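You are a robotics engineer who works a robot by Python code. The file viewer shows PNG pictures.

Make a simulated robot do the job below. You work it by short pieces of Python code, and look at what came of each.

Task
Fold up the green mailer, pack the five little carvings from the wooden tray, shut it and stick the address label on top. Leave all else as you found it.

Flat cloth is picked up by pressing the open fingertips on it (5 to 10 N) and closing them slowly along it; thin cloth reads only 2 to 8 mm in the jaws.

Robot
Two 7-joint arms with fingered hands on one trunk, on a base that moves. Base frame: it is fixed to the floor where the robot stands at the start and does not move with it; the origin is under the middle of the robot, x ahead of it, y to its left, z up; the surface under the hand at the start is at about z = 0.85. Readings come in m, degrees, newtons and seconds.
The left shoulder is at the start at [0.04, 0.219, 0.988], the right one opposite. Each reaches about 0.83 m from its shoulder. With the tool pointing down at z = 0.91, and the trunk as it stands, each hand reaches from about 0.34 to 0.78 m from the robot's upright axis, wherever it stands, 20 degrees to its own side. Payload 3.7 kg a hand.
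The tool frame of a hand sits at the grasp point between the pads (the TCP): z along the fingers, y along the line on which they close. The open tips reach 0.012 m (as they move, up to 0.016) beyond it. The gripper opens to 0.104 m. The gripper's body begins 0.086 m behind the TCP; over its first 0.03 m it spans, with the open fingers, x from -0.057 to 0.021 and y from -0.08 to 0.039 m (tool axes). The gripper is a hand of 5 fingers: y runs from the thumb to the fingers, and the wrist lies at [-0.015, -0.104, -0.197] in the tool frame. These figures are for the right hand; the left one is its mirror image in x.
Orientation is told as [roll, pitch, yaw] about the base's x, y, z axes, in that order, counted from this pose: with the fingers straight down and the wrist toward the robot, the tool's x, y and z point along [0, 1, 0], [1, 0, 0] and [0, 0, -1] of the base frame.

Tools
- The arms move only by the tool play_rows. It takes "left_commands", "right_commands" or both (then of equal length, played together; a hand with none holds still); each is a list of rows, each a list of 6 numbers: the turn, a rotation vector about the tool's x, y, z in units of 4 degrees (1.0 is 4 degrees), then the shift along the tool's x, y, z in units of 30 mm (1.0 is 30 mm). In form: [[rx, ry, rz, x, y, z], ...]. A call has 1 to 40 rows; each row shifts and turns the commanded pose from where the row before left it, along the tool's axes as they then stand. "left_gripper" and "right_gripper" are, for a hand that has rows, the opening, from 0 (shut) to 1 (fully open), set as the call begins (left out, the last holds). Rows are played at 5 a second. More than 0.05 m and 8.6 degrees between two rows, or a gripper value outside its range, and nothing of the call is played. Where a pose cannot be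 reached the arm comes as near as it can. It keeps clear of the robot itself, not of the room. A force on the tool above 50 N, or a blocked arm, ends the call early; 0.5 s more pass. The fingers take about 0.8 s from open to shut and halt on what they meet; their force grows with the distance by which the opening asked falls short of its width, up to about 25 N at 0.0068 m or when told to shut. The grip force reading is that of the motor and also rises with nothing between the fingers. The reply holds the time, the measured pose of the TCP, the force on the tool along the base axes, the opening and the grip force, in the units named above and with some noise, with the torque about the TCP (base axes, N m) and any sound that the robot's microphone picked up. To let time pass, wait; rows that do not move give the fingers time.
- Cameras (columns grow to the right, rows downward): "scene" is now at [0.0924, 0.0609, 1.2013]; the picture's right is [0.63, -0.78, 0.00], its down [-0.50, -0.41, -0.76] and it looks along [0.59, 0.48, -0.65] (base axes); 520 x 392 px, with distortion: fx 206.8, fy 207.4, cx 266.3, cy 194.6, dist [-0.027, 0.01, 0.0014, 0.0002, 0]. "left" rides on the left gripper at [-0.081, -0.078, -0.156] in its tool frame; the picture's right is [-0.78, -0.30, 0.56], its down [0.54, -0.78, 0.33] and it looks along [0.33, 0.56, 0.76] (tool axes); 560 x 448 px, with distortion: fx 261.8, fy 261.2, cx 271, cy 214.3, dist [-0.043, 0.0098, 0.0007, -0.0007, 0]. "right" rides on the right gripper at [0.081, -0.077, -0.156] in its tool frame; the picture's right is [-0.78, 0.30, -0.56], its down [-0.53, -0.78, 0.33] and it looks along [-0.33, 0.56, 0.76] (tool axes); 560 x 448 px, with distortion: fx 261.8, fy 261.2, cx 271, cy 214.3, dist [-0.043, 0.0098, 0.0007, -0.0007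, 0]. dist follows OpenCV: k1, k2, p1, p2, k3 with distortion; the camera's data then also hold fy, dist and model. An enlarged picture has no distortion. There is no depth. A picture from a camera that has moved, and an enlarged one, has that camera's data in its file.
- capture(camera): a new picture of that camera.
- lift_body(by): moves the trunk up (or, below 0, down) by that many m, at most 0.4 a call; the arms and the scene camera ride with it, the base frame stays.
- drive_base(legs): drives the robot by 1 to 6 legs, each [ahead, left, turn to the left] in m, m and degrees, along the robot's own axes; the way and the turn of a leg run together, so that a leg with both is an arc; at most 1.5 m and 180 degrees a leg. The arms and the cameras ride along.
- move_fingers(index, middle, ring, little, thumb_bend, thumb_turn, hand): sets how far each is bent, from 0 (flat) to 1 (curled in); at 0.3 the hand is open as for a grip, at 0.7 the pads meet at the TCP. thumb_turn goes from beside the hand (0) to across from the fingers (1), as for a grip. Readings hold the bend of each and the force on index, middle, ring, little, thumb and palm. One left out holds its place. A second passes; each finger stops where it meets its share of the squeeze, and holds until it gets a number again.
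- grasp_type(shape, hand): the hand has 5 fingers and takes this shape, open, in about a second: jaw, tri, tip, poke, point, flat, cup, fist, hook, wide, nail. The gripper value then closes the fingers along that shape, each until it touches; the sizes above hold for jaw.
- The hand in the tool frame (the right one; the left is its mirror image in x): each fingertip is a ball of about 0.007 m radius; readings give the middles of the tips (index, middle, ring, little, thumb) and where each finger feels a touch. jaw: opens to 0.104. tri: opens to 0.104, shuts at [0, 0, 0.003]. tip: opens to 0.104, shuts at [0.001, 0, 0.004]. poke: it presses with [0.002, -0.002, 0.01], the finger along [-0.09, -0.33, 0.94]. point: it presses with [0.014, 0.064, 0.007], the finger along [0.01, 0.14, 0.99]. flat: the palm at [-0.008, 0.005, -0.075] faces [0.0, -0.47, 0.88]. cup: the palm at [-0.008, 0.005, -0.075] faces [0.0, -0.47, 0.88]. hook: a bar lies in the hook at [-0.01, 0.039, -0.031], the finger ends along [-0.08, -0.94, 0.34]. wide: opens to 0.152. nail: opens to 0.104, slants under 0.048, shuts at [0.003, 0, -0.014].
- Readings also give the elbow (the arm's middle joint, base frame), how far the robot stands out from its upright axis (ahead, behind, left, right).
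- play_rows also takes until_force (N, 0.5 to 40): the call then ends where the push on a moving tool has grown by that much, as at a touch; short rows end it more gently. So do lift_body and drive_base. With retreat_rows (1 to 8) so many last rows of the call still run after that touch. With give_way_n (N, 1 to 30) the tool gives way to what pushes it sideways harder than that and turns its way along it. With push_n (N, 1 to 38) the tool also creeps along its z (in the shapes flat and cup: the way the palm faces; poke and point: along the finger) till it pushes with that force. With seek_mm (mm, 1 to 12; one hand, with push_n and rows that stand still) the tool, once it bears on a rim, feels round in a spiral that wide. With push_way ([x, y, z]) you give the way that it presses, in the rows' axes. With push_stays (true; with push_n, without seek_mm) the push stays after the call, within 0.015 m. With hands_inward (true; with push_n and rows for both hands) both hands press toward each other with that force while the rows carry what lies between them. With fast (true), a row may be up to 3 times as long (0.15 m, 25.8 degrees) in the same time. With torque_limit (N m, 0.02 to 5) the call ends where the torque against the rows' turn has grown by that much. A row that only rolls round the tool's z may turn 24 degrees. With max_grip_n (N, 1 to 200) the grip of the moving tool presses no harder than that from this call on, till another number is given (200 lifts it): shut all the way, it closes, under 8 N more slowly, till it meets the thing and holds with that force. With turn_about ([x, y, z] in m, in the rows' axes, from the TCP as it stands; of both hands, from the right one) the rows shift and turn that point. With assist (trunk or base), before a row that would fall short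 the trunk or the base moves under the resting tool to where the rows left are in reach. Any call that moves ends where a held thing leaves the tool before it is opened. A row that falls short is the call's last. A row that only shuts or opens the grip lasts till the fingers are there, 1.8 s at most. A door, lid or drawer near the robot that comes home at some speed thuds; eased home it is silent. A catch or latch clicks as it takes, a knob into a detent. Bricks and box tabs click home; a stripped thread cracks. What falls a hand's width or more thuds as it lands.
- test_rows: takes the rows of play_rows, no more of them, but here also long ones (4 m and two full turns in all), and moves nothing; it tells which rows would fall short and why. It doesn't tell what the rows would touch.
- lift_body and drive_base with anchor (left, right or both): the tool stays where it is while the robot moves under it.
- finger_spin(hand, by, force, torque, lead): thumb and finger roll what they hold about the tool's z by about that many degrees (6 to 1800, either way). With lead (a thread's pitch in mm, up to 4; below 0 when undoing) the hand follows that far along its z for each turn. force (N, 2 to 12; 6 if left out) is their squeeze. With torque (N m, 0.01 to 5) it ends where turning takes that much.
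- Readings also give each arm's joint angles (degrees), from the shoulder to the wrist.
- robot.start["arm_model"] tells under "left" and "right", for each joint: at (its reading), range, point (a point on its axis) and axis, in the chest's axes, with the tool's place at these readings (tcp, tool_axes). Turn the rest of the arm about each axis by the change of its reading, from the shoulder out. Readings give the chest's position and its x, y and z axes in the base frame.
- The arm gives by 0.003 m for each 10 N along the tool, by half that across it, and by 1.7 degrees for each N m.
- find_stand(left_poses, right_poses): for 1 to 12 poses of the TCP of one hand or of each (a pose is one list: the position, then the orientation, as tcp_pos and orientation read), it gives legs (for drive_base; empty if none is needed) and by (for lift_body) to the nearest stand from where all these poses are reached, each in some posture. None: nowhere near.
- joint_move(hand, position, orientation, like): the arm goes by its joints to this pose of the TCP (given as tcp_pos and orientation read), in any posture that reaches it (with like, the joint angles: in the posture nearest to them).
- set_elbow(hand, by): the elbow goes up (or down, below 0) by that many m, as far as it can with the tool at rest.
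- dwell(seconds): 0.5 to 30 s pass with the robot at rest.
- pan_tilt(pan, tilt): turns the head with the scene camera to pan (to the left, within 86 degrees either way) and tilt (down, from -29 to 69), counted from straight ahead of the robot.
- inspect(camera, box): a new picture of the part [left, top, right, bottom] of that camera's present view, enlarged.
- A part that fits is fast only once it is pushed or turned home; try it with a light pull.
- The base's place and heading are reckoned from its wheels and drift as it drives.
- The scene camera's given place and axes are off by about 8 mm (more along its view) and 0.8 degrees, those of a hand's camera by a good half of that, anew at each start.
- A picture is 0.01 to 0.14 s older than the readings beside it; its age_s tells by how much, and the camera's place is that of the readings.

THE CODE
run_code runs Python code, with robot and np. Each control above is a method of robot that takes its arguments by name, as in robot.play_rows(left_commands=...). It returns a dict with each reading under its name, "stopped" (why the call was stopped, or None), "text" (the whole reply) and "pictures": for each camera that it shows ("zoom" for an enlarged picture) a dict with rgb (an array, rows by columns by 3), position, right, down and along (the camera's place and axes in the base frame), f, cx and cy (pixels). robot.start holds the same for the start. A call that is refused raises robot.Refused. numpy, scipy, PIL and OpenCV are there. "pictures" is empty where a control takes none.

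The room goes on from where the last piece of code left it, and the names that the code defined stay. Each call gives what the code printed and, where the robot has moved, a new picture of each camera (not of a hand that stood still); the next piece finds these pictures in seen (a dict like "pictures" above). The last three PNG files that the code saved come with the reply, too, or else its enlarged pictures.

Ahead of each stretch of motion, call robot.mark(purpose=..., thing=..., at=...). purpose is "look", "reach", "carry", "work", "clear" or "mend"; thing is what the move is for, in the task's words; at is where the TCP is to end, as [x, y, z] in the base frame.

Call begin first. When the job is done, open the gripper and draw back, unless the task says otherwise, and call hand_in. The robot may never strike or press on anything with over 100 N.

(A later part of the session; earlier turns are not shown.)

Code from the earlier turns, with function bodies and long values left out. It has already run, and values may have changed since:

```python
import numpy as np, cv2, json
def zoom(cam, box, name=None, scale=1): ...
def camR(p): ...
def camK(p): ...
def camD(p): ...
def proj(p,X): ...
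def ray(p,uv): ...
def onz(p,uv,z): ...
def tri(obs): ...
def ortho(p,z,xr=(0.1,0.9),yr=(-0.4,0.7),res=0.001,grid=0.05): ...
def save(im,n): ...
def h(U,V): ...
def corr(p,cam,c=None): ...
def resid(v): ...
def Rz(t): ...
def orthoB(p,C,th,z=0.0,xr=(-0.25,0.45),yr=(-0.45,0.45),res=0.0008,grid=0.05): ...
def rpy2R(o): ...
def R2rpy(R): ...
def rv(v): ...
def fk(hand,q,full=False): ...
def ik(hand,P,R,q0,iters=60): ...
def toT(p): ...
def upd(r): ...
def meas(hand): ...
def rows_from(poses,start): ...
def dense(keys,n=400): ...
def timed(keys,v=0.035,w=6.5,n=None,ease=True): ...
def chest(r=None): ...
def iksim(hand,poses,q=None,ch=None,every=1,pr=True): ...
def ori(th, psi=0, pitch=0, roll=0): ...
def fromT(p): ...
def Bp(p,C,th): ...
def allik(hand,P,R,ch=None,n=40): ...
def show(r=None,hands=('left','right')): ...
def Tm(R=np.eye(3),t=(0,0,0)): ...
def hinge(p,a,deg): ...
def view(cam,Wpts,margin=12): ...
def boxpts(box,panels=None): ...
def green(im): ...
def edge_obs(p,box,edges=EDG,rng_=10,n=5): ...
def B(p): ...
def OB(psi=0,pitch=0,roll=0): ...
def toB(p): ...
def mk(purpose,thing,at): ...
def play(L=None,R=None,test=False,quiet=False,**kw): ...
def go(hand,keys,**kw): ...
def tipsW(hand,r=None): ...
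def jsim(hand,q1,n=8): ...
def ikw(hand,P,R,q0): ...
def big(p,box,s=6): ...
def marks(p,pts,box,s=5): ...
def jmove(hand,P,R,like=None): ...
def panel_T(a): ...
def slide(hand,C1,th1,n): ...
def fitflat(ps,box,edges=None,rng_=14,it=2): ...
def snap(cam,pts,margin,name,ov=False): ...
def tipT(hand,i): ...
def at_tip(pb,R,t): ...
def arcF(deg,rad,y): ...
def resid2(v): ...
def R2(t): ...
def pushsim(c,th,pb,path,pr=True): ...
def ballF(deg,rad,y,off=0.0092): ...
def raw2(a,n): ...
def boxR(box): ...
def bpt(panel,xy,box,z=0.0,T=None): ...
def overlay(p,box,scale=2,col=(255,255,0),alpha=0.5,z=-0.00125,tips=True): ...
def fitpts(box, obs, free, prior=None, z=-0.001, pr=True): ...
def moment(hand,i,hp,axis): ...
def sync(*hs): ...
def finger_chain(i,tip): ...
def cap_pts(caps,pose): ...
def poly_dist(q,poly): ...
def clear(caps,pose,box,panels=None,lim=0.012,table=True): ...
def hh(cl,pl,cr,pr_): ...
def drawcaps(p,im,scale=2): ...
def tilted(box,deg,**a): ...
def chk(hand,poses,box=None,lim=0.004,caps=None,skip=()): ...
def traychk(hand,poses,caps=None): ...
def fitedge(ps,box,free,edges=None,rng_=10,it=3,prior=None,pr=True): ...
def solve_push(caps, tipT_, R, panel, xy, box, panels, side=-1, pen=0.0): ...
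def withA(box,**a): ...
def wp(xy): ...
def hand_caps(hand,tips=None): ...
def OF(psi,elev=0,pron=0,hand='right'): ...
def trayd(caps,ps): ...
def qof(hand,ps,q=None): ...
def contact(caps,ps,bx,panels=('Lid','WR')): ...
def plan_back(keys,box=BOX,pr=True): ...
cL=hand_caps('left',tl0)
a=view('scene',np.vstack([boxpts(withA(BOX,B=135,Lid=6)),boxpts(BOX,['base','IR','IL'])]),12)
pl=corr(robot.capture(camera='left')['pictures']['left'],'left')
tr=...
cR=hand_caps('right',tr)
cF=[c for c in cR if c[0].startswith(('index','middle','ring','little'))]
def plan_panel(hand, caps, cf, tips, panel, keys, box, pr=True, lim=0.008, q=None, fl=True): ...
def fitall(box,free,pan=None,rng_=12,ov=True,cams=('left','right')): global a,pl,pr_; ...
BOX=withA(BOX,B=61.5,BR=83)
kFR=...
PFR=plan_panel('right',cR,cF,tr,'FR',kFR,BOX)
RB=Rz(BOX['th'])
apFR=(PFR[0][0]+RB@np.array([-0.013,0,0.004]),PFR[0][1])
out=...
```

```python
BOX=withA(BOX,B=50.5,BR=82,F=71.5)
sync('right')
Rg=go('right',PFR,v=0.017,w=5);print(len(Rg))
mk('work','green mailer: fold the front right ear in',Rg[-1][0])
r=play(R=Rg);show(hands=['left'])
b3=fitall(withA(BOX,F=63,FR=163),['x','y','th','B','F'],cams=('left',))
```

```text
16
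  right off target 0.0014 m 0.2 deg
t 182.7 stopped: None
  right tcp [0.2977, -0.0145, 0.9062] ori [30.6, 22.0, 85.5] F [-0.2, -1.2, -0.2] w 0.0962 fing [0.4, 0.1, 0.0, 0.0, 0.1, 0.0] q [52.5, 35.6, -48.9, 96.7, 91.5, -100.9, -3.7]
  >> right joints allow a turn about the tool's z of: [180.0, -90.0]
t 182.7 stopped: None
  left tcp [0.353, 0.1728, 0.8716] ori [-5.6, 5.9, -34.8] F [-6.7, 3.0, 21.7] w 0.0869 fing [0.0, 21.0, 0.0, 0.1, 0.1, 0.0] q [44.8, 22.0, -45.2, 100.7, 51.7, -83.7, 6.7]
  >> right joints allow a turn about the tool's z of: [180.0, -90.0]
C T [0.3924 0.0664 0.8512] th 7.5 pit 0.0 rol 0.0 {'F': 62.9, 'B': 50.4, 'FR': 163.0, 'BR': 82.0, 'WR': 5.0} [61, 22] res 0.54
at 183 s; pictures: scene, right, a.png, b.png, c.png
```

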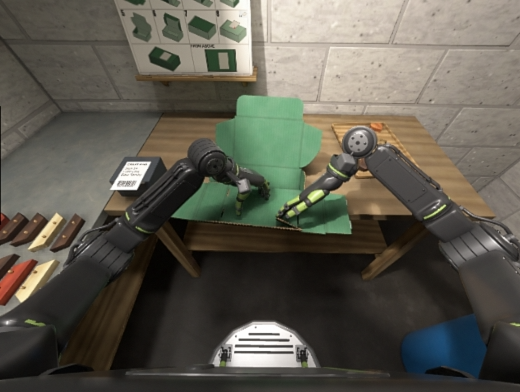

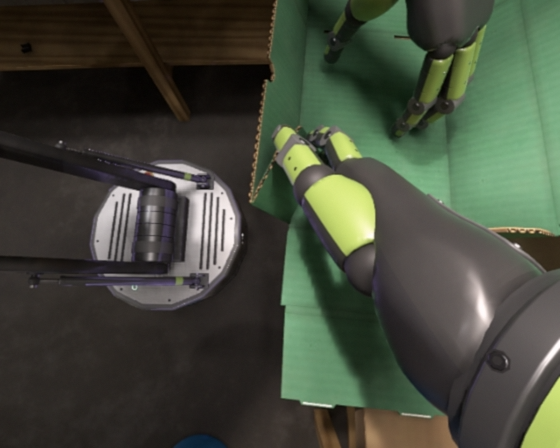

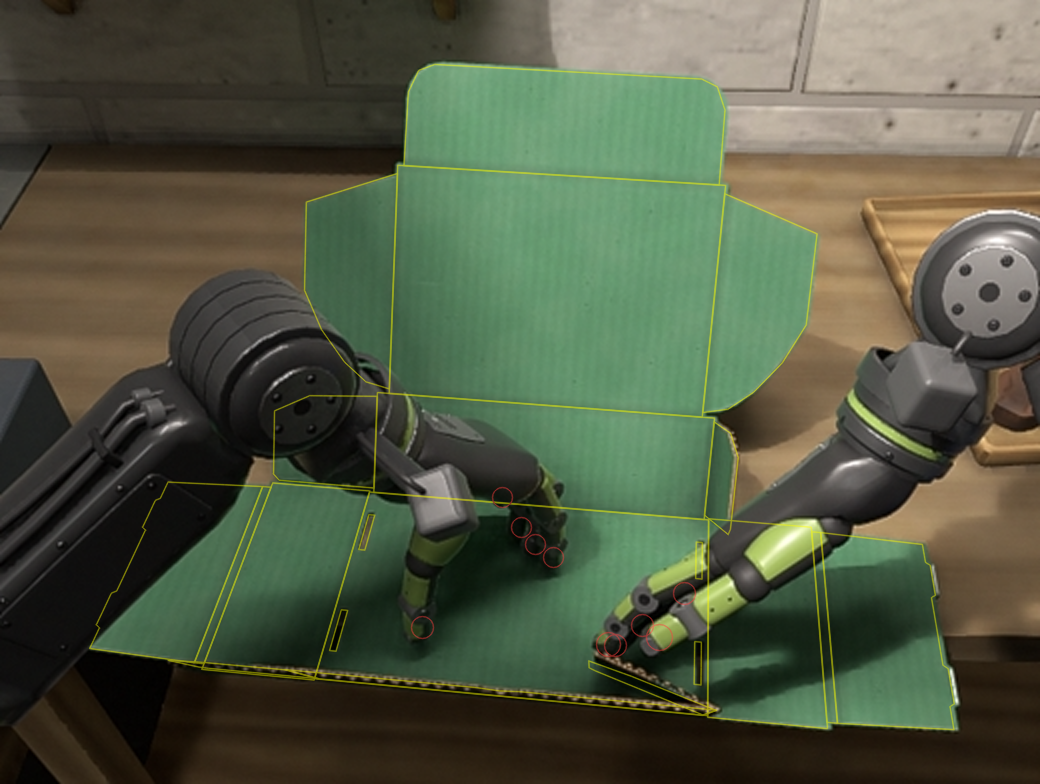

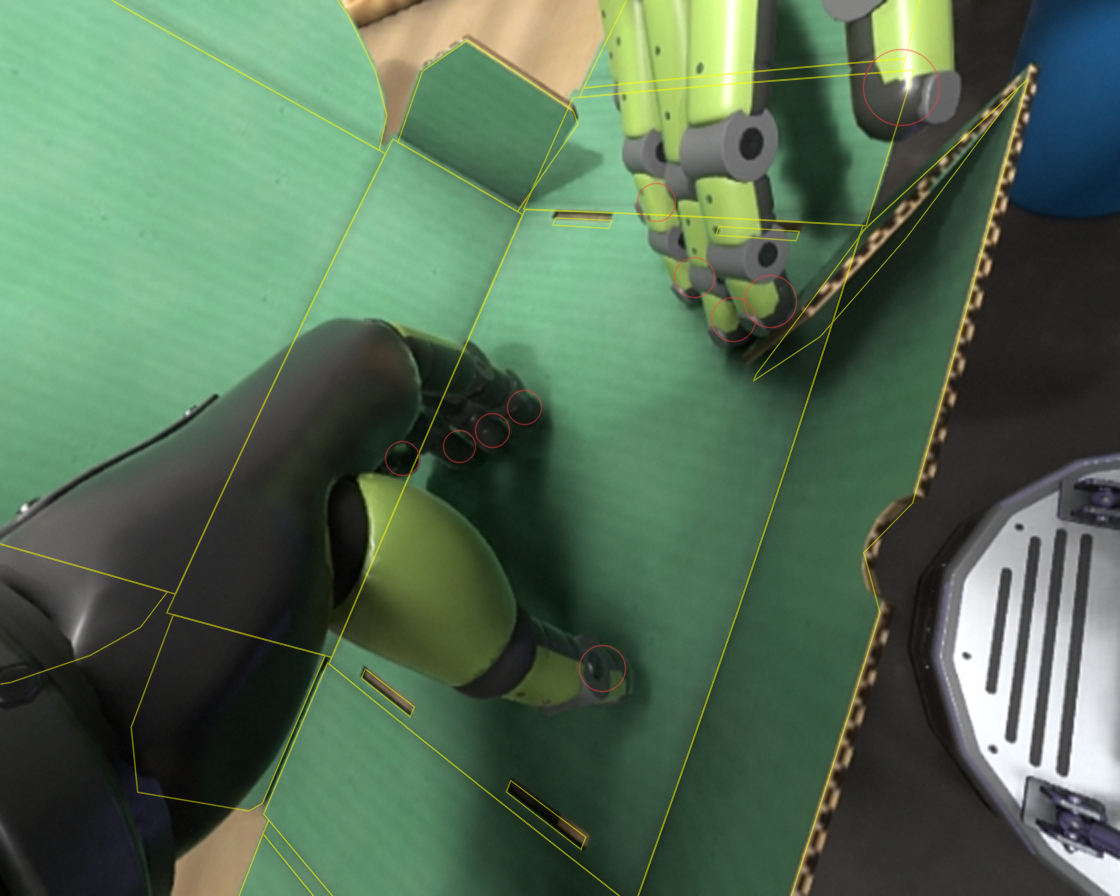

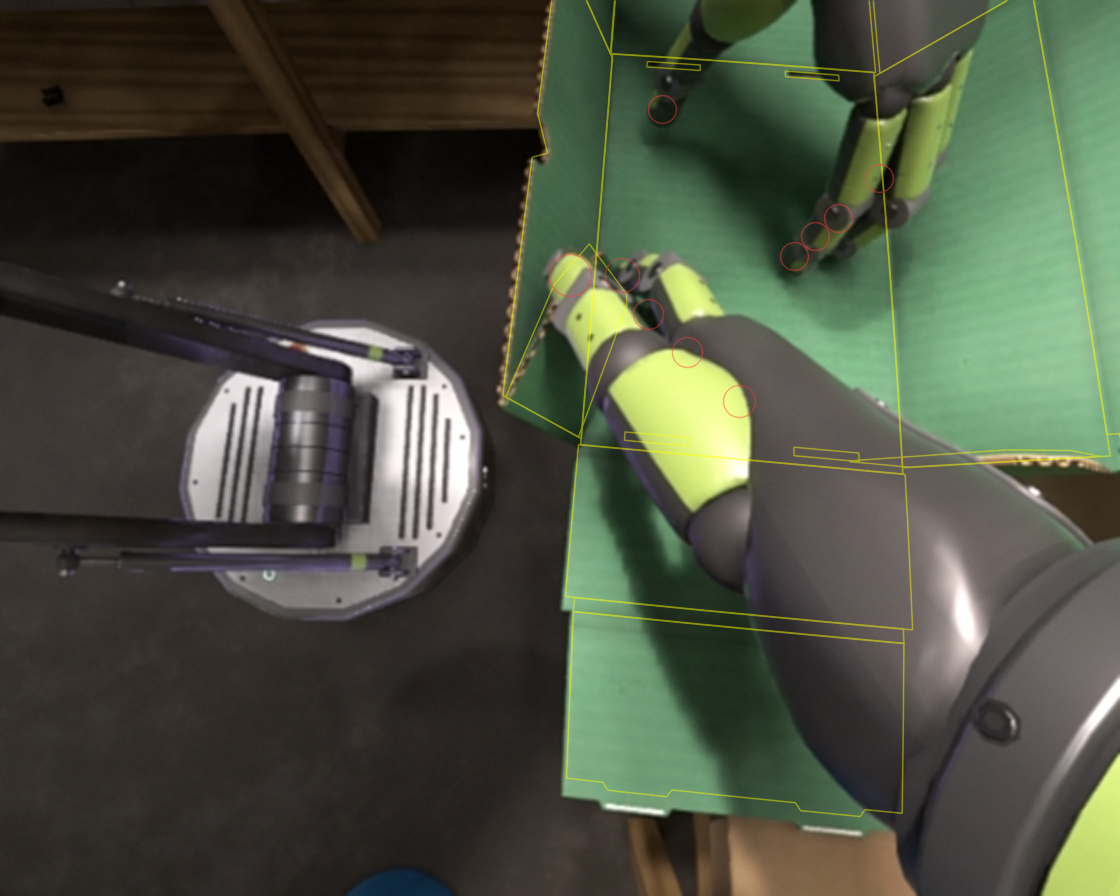

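```python
BOX=withA(dict(b3,C=(b3['C']+BOX['C'])/2),F=63,B=50.5,BR=82,FR=77)
cRl=hand_caps('right',tr)
kS=[(dict(SR=0),OF(66,-2,0),1,(-0.040,-0.238)),
    (dict(SR=18,TR=4,IR=4),OF(68,-2,0),1,(-0.037,-0.240)),
    (dict(SR=38,TR=8,IR=8),OF(71,-3,0),1,(-0.030,-0.243)),
    (dict(SR=60,TR=6,IR=5),OF(75,-6,0),1,(-0.020,-0.245)),
    (dict(SR=82,TR=5,IR=4,FR=84,BR=84),OF(79,-10,0),1,(-0.012,-0.245)),
    (dict(SR=103,TR=6,IR=5,FR=114,BR=106),OF(82,-16,0),1,(-0.008,-0.245))]
PS=plan_panel('right',cR,cF,tr,'IR',kS,BOX,lim=0.012)
print([hh(cL,meas('left'),cR,p) for p in PS[-2:]]);print(clear(cL,meas('left'),withA(BOX,**kS[-1][0]),lim=0.04))
sync('right')
apS=(PS[0][0]+[0,0,-0.005],PS[0][1])
out=go('right',[at_tip((-0.028,-0.092,0.05),OF(90,-40,-26),tr[1]),at_tip((-0.026,-0.145,0.05),OF(80,-30,-10),tr[1]),at_tip((-0.04,-0.235,0.036),OF(71,-14,0),tr[1]),
   at_tip((-0.054,-0.282,0.004),OF(66,-4,0),tr[1]),at_tip((-0.053,-0.276,-0.019),OF(66,-2,0),tr[1]),apS],v=0.027,w=6.5)
print(len(out));chk('right',out[3:],BOX,lim=0.007,caps=cR);iksim('right',out,every=2)
print(np.round(toB(apS[0]+apS[1]@tr[1]),3))
```

```text
{'SR': 0} tip [-0.04  -0.238 -0.015] ('middle2', array([-0.052, -0.264])) [('table', 'little3', 11.6)] [-18.  53.  -0.  99. 117. -52. -84.] 0.000 tray 0.155
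{'SR': 18, 'TR': 4, 'IR': 4} tip [-0.037 -0.235  0.035] ('middle3', array([-0.037, -0.24 ])) [] [-16.  51.   9. 104. 110. -61. -74.] 0.000 tray 0.152
{'SR': 38, 'TR': 8, 'IR': 8} tip [-0.03  -0.213  0.081] ('middle3', array([-0.03 , -0.243])) [] [ -9.  52.   9. 109. 106. -66. -64.] 0.000 tray 0.160
{'SR': 60, 'TR': 6, 'IR': 5} tip [-0.02 -0.18  0.11] ('middle3', array([-0.02 , -0.245])) [] [  4.  55.  -1. 110. 104. -68. -56.] 0.000 tray 0.175
{'SR': 82, 'TR': 5, 'IR': 4, 'FR': 84, 'BR': 84} tip [-0.012 -0.135  0.125] ('middle3', array([-0.012, -0.245])) [] [ 20.  55. -15. 110. 101. -69. -47.] 0.000 tray 0.195
{'SR': 103, 'TR': 6, 'IR': 5, 'FR': 114, 'BR': 106} tip [-0.008 -0.087  0.123] ('middle3', array([-0.008, -0.245])) [] [ 36.  52. -30. 110.  94. -72. -39.] 0.000 tray 0.214
[('palm', 'middle3', 122.8), ('palm', 'middle3', 75.1)]
[('base', 'middle3', 3.1), ('table', 'middle3', 5.6), ('B', 'little3', 23.7), ('F', 'thumb3', 23.8)]
15
right near: {0: [('FR', 'index3', -7.8)], 1: [('FR', 'middle3', -4.7)], 11: [('IR', 'middle2', 4.9)]}
0 [ 55.  39. -53.  98.  94. -97.  -6.] err 0.000 elbow [ 0.25 -0.31  1.03]
2 [ 56.  49. -54. 103.  95. -88. -16.] err 0.000 elbow [ 0.23 -0.35  1.05]
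4 [ 48.  61. -50. 110.  96. -73. -28.] err 0.000 elbow [ 0.18 -0.41  1.06]
6 [ 32.  74. -44. 113. 105. -55. -45.] err 0.000 elbow [ 0.13 -0.45  1.09]
8 [ 13.  85. -39. 110. 129. -39. -75.] err 0.000 elbow [ 0.09 -0.47  1.13]
10 [ -15.   87.  -24.  103.  162.  -36. -111.] err 0.000 elbow [ 0.08 -0.48  1.14]
12 [ -20.   68.  -11.   95.  142.  -44. -103.] err 0.000 elbow [ 0.04 -0.46  1.04]
14 [-17.  58.  -6.  98. 124. -47. -89.] err 0.000 elbow [ 0.03 -0.44  1.  ]
[-0.04  -0.238 -0.02 ]
at 183 s; pictures: scene
```

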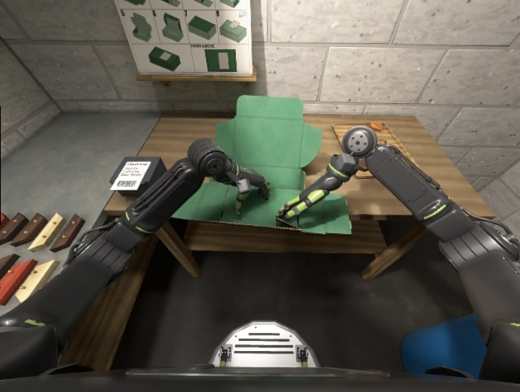

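```python
out=go('right',[at_tip((-0.028,-0.092,0.05),OF(90,-40,-26),tr[1]),at_tip((-0.024,-0.145,0.05),OF(79,-30,-10),tr[1]),at_tip((-0.036,-0.24,0.036),OF(68,-16,0),tr[1]),
   at_tip((-0.052,-0.288,0.002),OF(63,-6,0),tr[1]),at_tip((-0.053,-0.279,-0.021),OF(64,-2,0),tr[1]),apS],v=0.026,w=6.5)
chk('right',out[3:],BOX,lim=0.007,caps=cR)
t=play(R=out,test=True)
if 'every row is in reach' in t['text']:
    mk('reach','green mailer: under the right side flap',apS[0])
    r=play(R=out)
    print(np.round(toB(tipsW('right')),3))
    b3=fitall(BOX,['x','y','th','B','F'],cams=('left',))
```

```text
right near: {0: [('FR', 'index3', -7.5)], 1: [('FR', 'middle3', 1.0)], 11: [('IR', 'middle2', 4.9)]}
TEST 15 rows: every row is in reach
right fingertips at the last pose, as now bent (base frame): [[0.331, -0.092, 0.838], [0.358, -0.088, 0.83], [0.376, -0.104, 0.831], [0.39, -0.134, 0.833], [0.293, -0.128, 0.834]]
  right off target 0.0020 m 0.2 deg
t 186.5 stopped: None
  right tcp [0.3233, -0.1664, 0.7662] ori [0.0, -25.8, 73.6] F [-0.7, 0.8, 0.0] w 0.0962 fing [0.0, 0.1, 0.0, 0.0, 0.0, 0.0] q [-16.3, 45.8, 5.4, 97.7, 108.2, -58.9, -81.4]
  >> right joints allow a turn about the tool's z of: [40.0, -140.0]
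[[-0.065 -0.237 -0.02 ]
 [-0.04  -0.236 -0.022]
 [-0.023 -0.254 -0.021]
 [-0.014 -0.284 -0.018]
 [-0.11  -0.267 -0.018]]
C T [0.3928 0.0667 0.8512] th 7.4 pit 0.0 rol 0.0 {'F': 63.0, 'B': 50.1, 'FR': 77.0, 'BR': 82.0, 'WR': 5.0} [60, 16] res 0.56
at 187 s; pictures: scene, right, a.png, b.png, c.png
```

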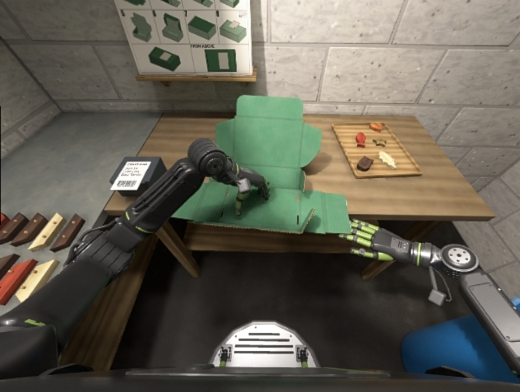

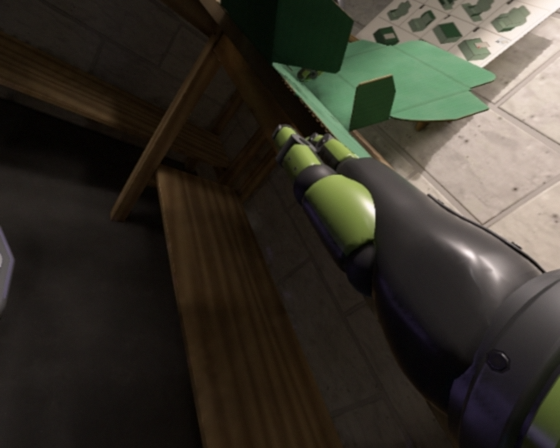

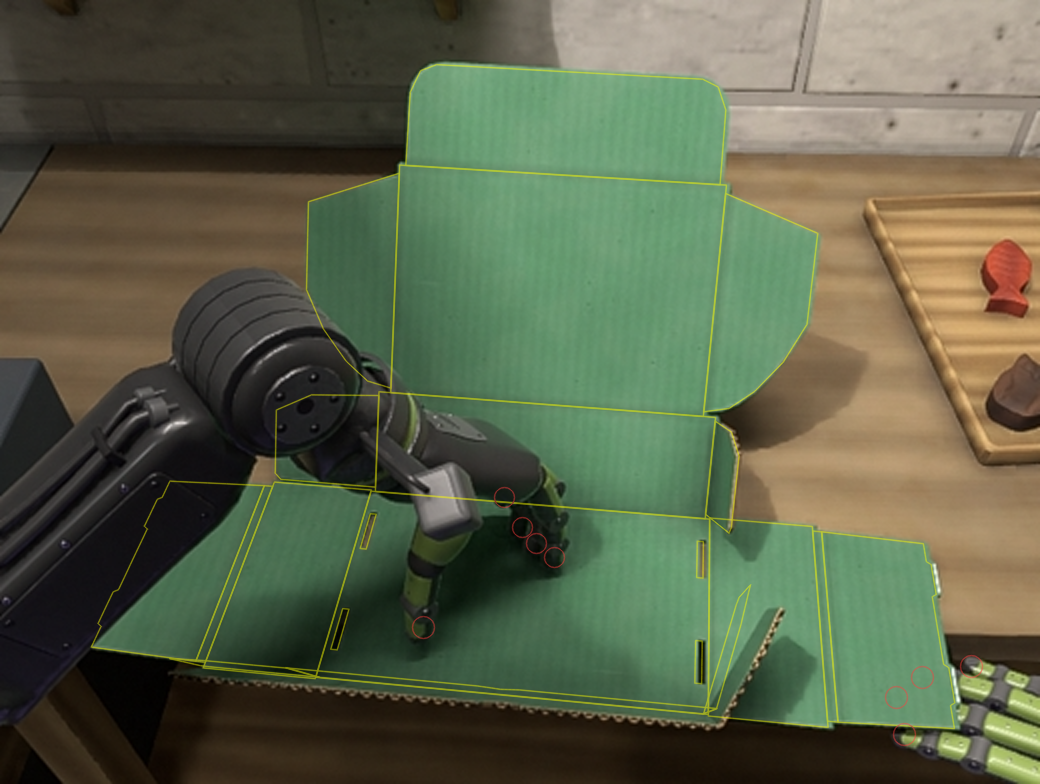

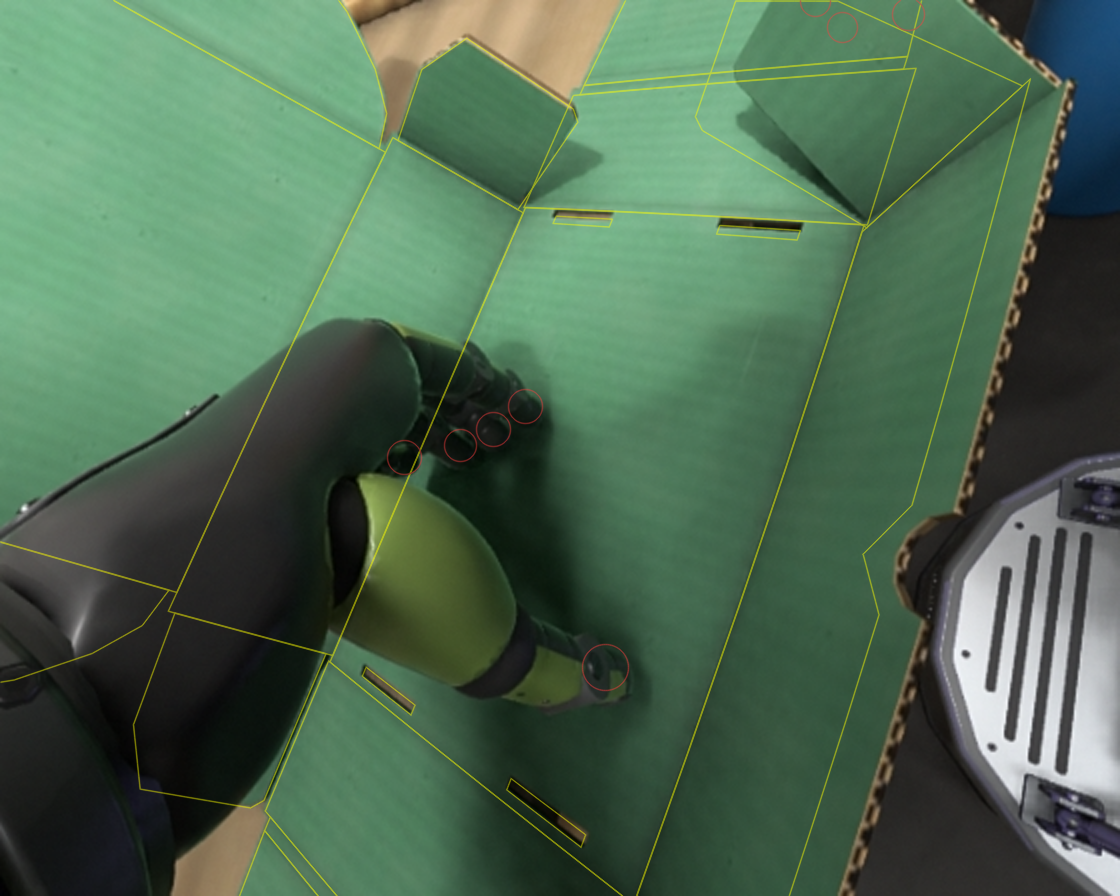

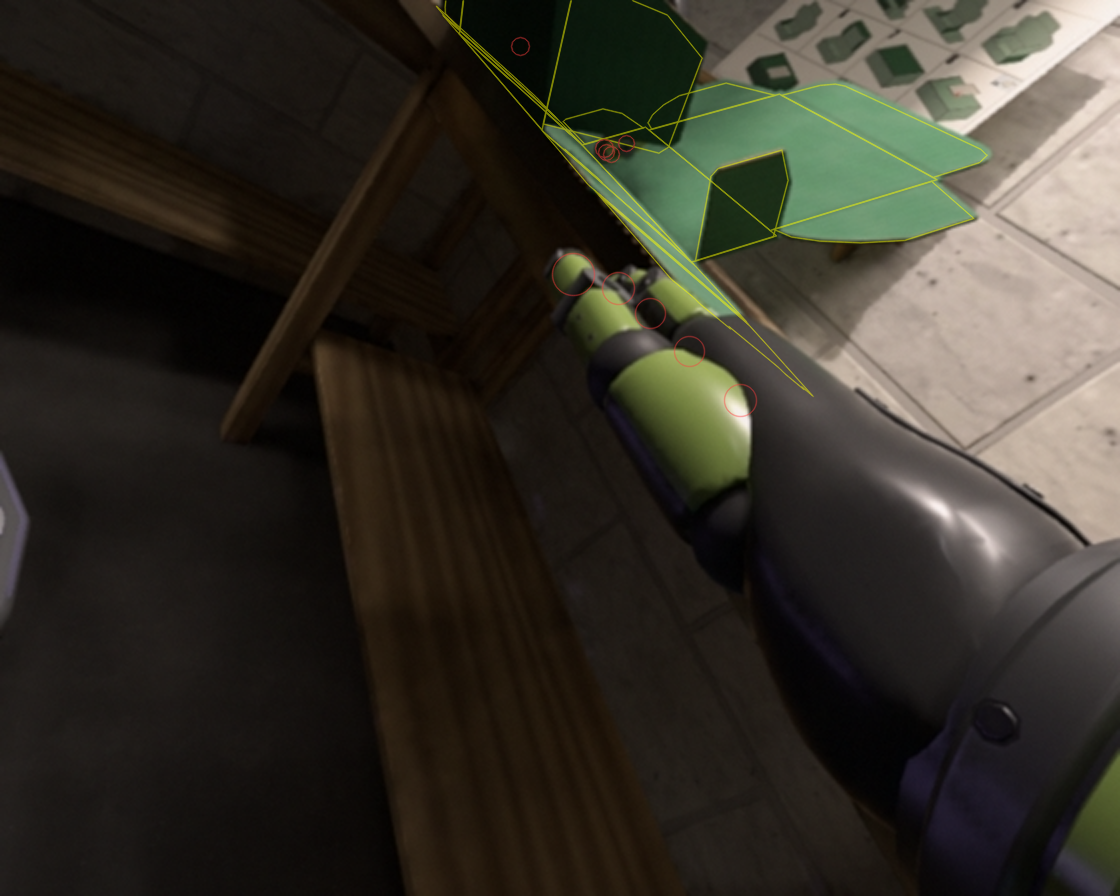

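```python
b4=fitpts(withA(BOX,F=56,FR=62),[(pl,{'FtopR':(1068,84),'earF3R':(735,72),'notchR':(955,516)}),(a,{'FtopR':(721,727),'earF2R':(781,608)})],['F','FR'])
BOX=withA(BOX,F=b4['a']['F'],FR=b4['a']['FR'])
kS[4]=(dict(SR=82,TR=5,IR=4,FR=84,BR=84),OF(79,-10,0),1,(-0.012,-0.245));kS[5]=(dict(SR=106,TR=7,IR=6,FR=114,BR=110),OF(82,-16,0),1,(-0.008,-0.245))
PS=plan_panel('right',cR,cF,tr,'IR',kS,BOX,pr=False)
sync('right')
Rg=go('right',PS,v=0.02,w=5);print(len(Rg))
mk('work','green mailer: raise the right side wall',Rg[-1][0])
r=play(R=Rg);show(hands=['left'])
b3=fitall(withA(BOX,SR=106,TR=7,IR=6,FR=114,BR=110),['x','y','th','B'],cams=('left',))
```

```text
C T [0.3919 0.0659 0.8512] th 7.5 pit 0.0 rol 0.0 {'F': 55.9, 'B': 50.5, 'FR': 63.2, 'BR': 82.0, 'WR': 5.0}
 px res med 0.5 max 2.0
14
  right off target 0.0018 m 0.4 deg
t 189.8 stopped: None
  right tcp [0.357, -0.024, 0.9305] ori [0.0, -12.3, 89.2] F [0.2, -0.7, -0.3] w 0.0962 fing [0.0, 1.5, 0.0, 0.0, 0.1, 0.1] q [33.9, 47.4, -26.5, 110.1, 90.9, -74.7, -37.6]
  >> right joints allow a turn about the tool's z of: [170.0, -160.0]
t 189.8 stopped: None
  left tcp [0.3543, 0.1731, 0.872] ori [-5.5, 6.0, -34.7] F [-4.0, 3.2, 19.5] w 0.0874 fing [0.1, 19.4, 0.0, 0.0, 0.0, 0.0] q [44.9, 22.0, -45.2, 100.7, 51.7, -83.9, 6.8]
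  >> right joints allow a turn about the tool's z of: [170.0, -160.0]
C T [0.3928 0.0647 0.8512] th 7.7 pit 0.0 rol 0.0 {'F': 55.9, 'B': 50.7, 'FR': 114.0, 'BR': 110.0, 'WR': 5.0, 'SR': 106.0, 'TR': 7.0, 'IR': 6.0} [39, 19] res 0.38
at 190 s; pictures: scene, right, a.png, b.png, c.png
```

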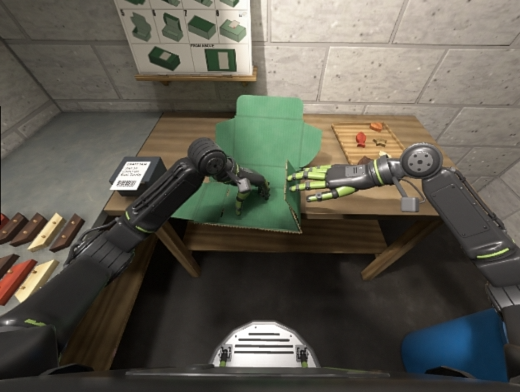

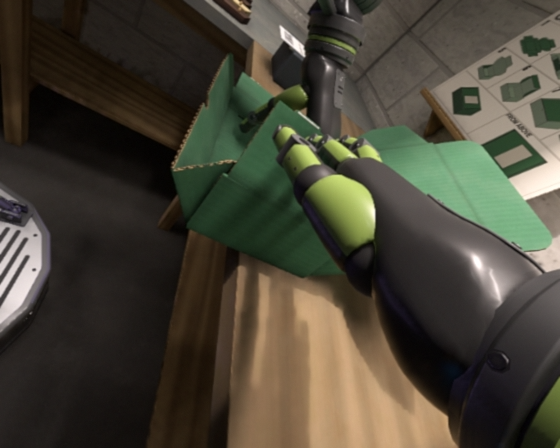

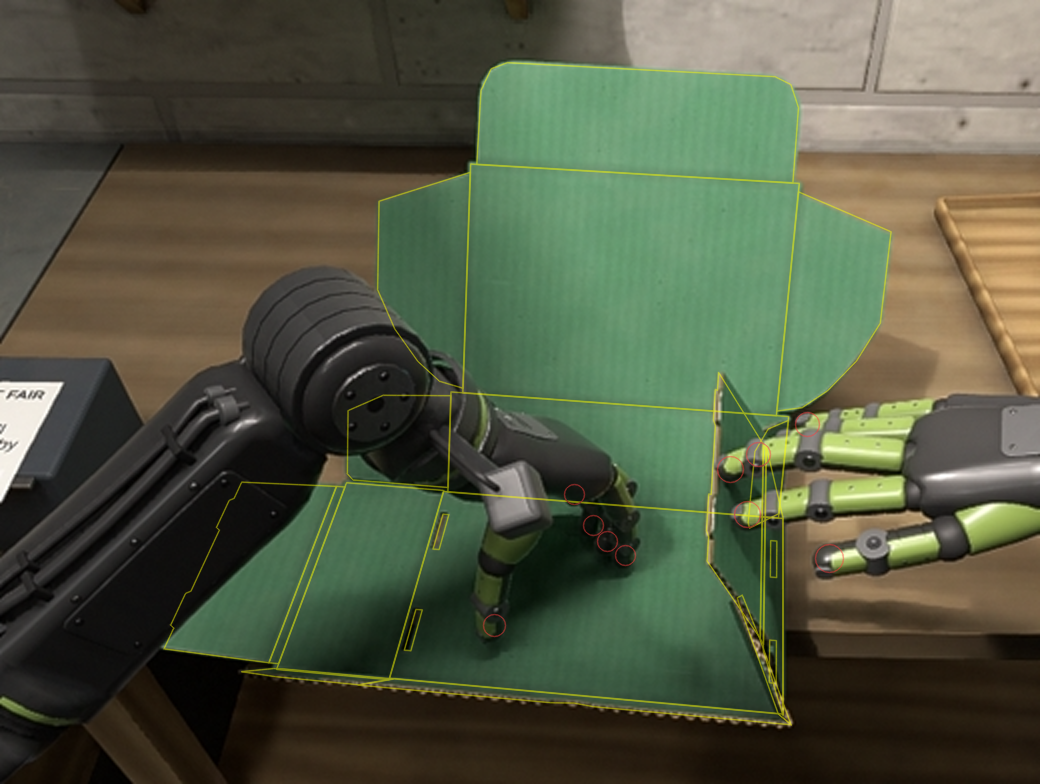

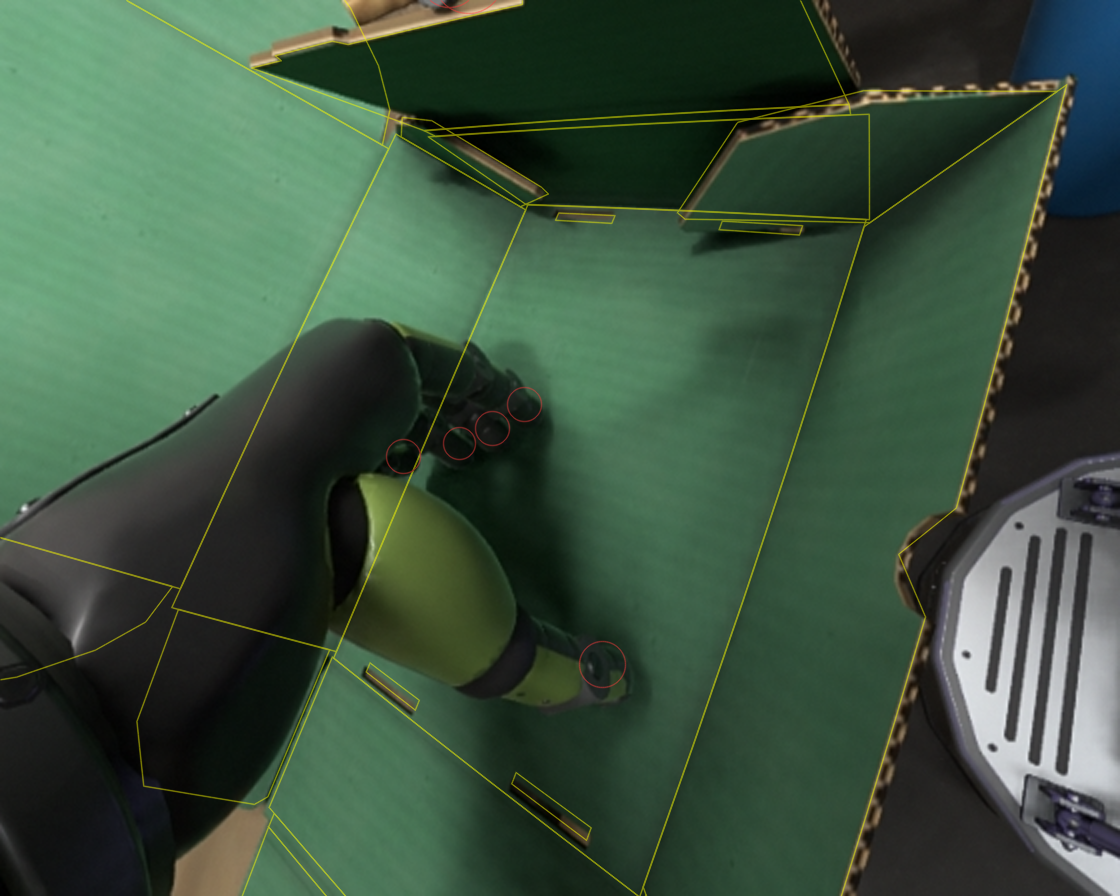

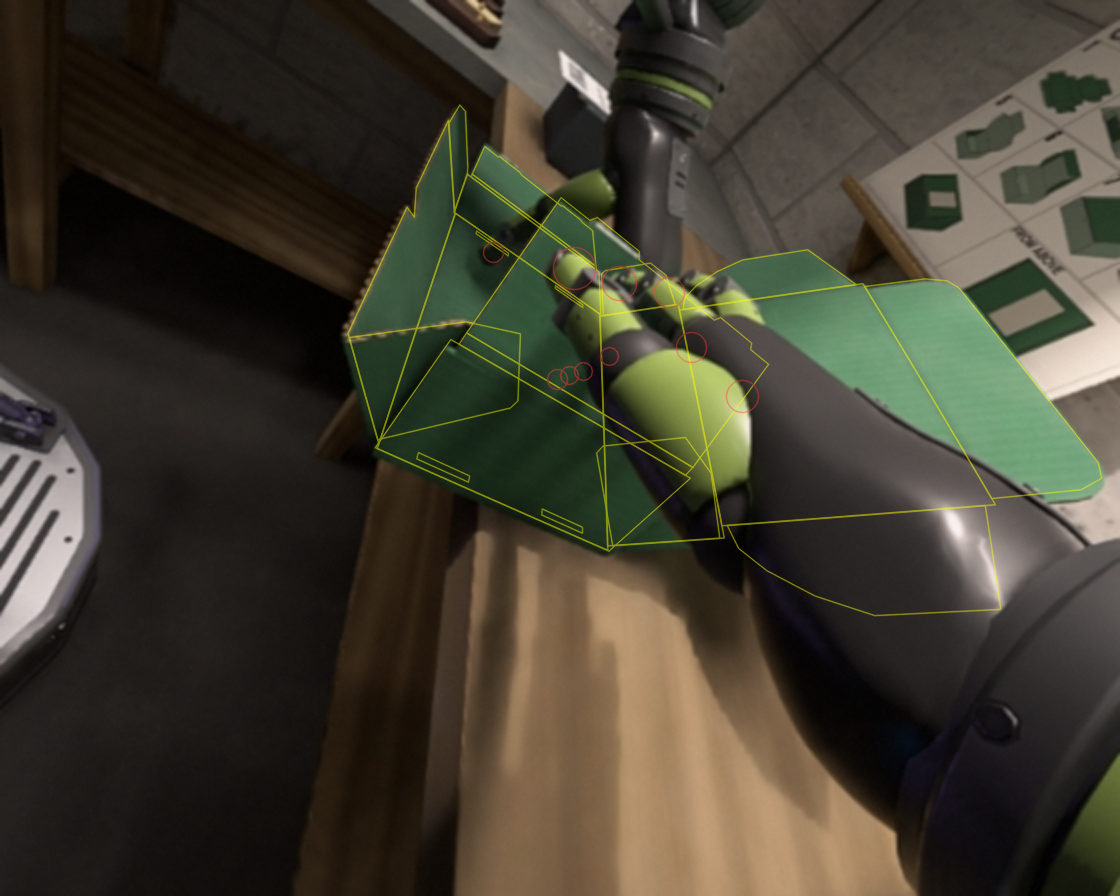

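```python
BOX=withA(dict(b3,C=(b3['C']+BOX['C'])/2),F=56,B=50.5,BR=82,FR=77,SR=53,TR=1,IR=1)
kb=[(dict(SR=84,TR=3,IR=3),OF(78,-16,0),1,(-0.012,-0.243)),(dict(SR=64,TR=1,IR=1),OF(72,-18,0),1,(-0.016,-0.244)),(dict(SR=49,TR=0,IR=0),OF(66,-20,0),1,(-0.02,-0.25))]
Pb=plan_panel('right',cR,cF,tr,'IR',kb,BOX)
sync('right')
W1=at_tip((-0.02,-0.232,0.125),OF(60,-24,0),tr[1])
W2=(B([-0.06,-0.205,0.15]),OB(48,-2,6))
Rg=go('right',Pb+[W1,W2],v=0.028,w=6);print(len(Rg))
chk('right',Rg[6:],BOX,lim=0.008,caps=cR);iksim('right',Rg,every=2);print(hh(cL,meas('left'),cR,W2))
t=play(R=Rg,test=True)
```

```text
{'SR': 84, 'TR': 3, 'IR': 3} tip [-0.012 -0.134  0.123] ('middle3', array([-0.012, -0.243])) [] [ 28.  58. -23. 113.  98. -70. -41.] 0.000 tray 0.201
{'SR': 64, 'TR': 1, 'IR': 1} tip [-0.016 -0.179  0.109] ('middle3', array([-0.016, -0.244])) [] [ 17.  68. -17. 116. 101. -63. -41.] 0.000 tray 0.176
{'SR': 49, 'TR': 0, 'IR': 0} tip [-0.02  -0.211  0.093] ('middle3', array([-0.02, -0.25])) [] [  3.  77.  -9. 119. 102. -53. -39.] 0.000 tray 0.163
13
right near: clear
0 [ 33.  50. -27. 111.  93. -73. -38.] err 0.000 elbow [ 0.17 -0.38  1.  ]
2 [ 26.  61. -22. 113.  99. -69. -41.] err 0.000 elbow [ 0.14 -0.42  1.03]
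4 [ 11.  73. -14. 117. 102. -58. -41.] err 0.000 elbow [ 0.1  -0.46  1.07]
6 [  2.  95. -13. 123. 112. -42. -36.] err 0.000 elbow [ 0.08 -0.48  1.19]
8 [-16. 103.  12. 127. 108. -42. -14.] err 0.000 elbow [ 0.1  -0.47  1.23]
10 [-29. 117.  24. 127. 109. -35.   1.] err 0.000 elbow [ 0.15 -0.43  1.29]
12 [-36. 124.  32. 125. 108. -32.  11.] err 0.000 elbow [ 0.17 -0.4   1.3 ]
('camera', 'thumb3', 124.4)
TEST 13 rows: every row is in reach
right fingertips at the last pose, as now bent (base frame): [[0.383, 0.026, 1.024], [0.41, 0.026, 1.025], [0.42, 0.002, 1.018], [0.428, -0.028, 1.03], [0.34, 0.009, 1.051]]
at 190 s; pictures: scene
```

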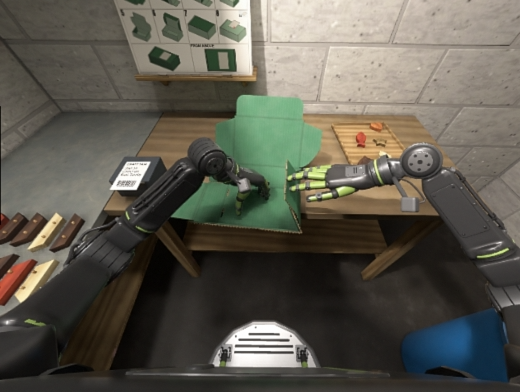

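```python
W2=(B([-0.035,-0.225,0.125]),OB(52,4,4))
Rg=go('right',Pb+[W1,W2],v=0.028,w=6)
chk('right',Rg[6:],BOX,lim=0.008,caps=cR)
tw=np.array([[0.006,0.085,-0.013],[-0.011,0.088,-0.013],[-0.028,0.086,-0.017],[-0.045,0.075,-0.03],[0,-0.085,-0.013]])
tj=np.array([[0.006,0.059,0.003],[-0.011,0.059,0.004],[-0.028,0.06,0],[-0.043,0.057,-0.019],[0,-0.06,0.002]])
print(clear(hand_caps('right',tw),W2,BOX,lim=0.03),clear(hand_caps('right',tj),W2,BOX,lim=0.03))
mk('clear','green mailer: let the right side wall ease back',W2[0])
r=play(R=Rg)
r=upd(robot.grasp_type(shape='wide',hand='right'));show(r)
print(r['right_fingertips'],r['right_bend'])
b3=fitall(BOX,['x','y','th','B','SR'],cams=('left',))
```

```text
right near: clear
[] [('IR', 'ring3', 5.7)]
  right off target 0.0015 m 0.4 deg
t 192.8 stopped: None
  right tcp [0.3634, -0.0742, 0.9769] ori [3.8, -3.8, 59.9] F [-0.6, 0.3, -1.0] w 0.0962 fing [0.0, 0.1, 0.0, 0.0, 0.0, 0.0] q [37.8, 58.3, -25.0, 121.0, 80.7, -75.9, -0.4]
  >> right joints allow a turn about the tool's z of: [150.0, -180.0]
t 193.7 stopped: None
  left tcp [0.3542, 0.173, 0.8715] ori [-5.5, 5.9, -34.7] F [-5.1, 2.7, 20.4] w 0.0868 fing [0.1, 20.5, 0.0, 0.0, 0.1, 0.0] q [44.8, 22.0, -45.1, 100.8, 51.6, -83.8, 6.8]
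  right tcp [0.3628, -0.0759, 0.9763] ori [4.0, -3.9, 60.1] F [-0.2, -0.4, -0.7] w 0.1269 fing [0.0, 0.0, 0.0, 0.0, 0.0, 0.1] q [37.5, 58.6, -24.7, 121.0, 81.0, -75.6, -0.7]
[[0.0063, 0.0826, -0.0132], [-0.0109, 0.0841, -0.0134], [-0.0278, 0.0859, -0.0182], [-0.0469, 0.0773, -0.0381], [0.0121, -0.0739, -0.007]] [0.14, 0.15, 0.11, 0.0, 0.02, 0.76]
C T [0.3941 0.0667 0.8512] th 7.5 pit 0.0 rol 0.0 {'F': 56.0, 'B': 50.6, 'FR': 77.0, 'BR': 82.0, 'WR': 5.0, 'SR': 46.1, 'TR': 1.0, 'IR': 1.0} [65, 20] res 0.72
at 194 s; pictures: scene, right, a.png, b.png, c.png
```

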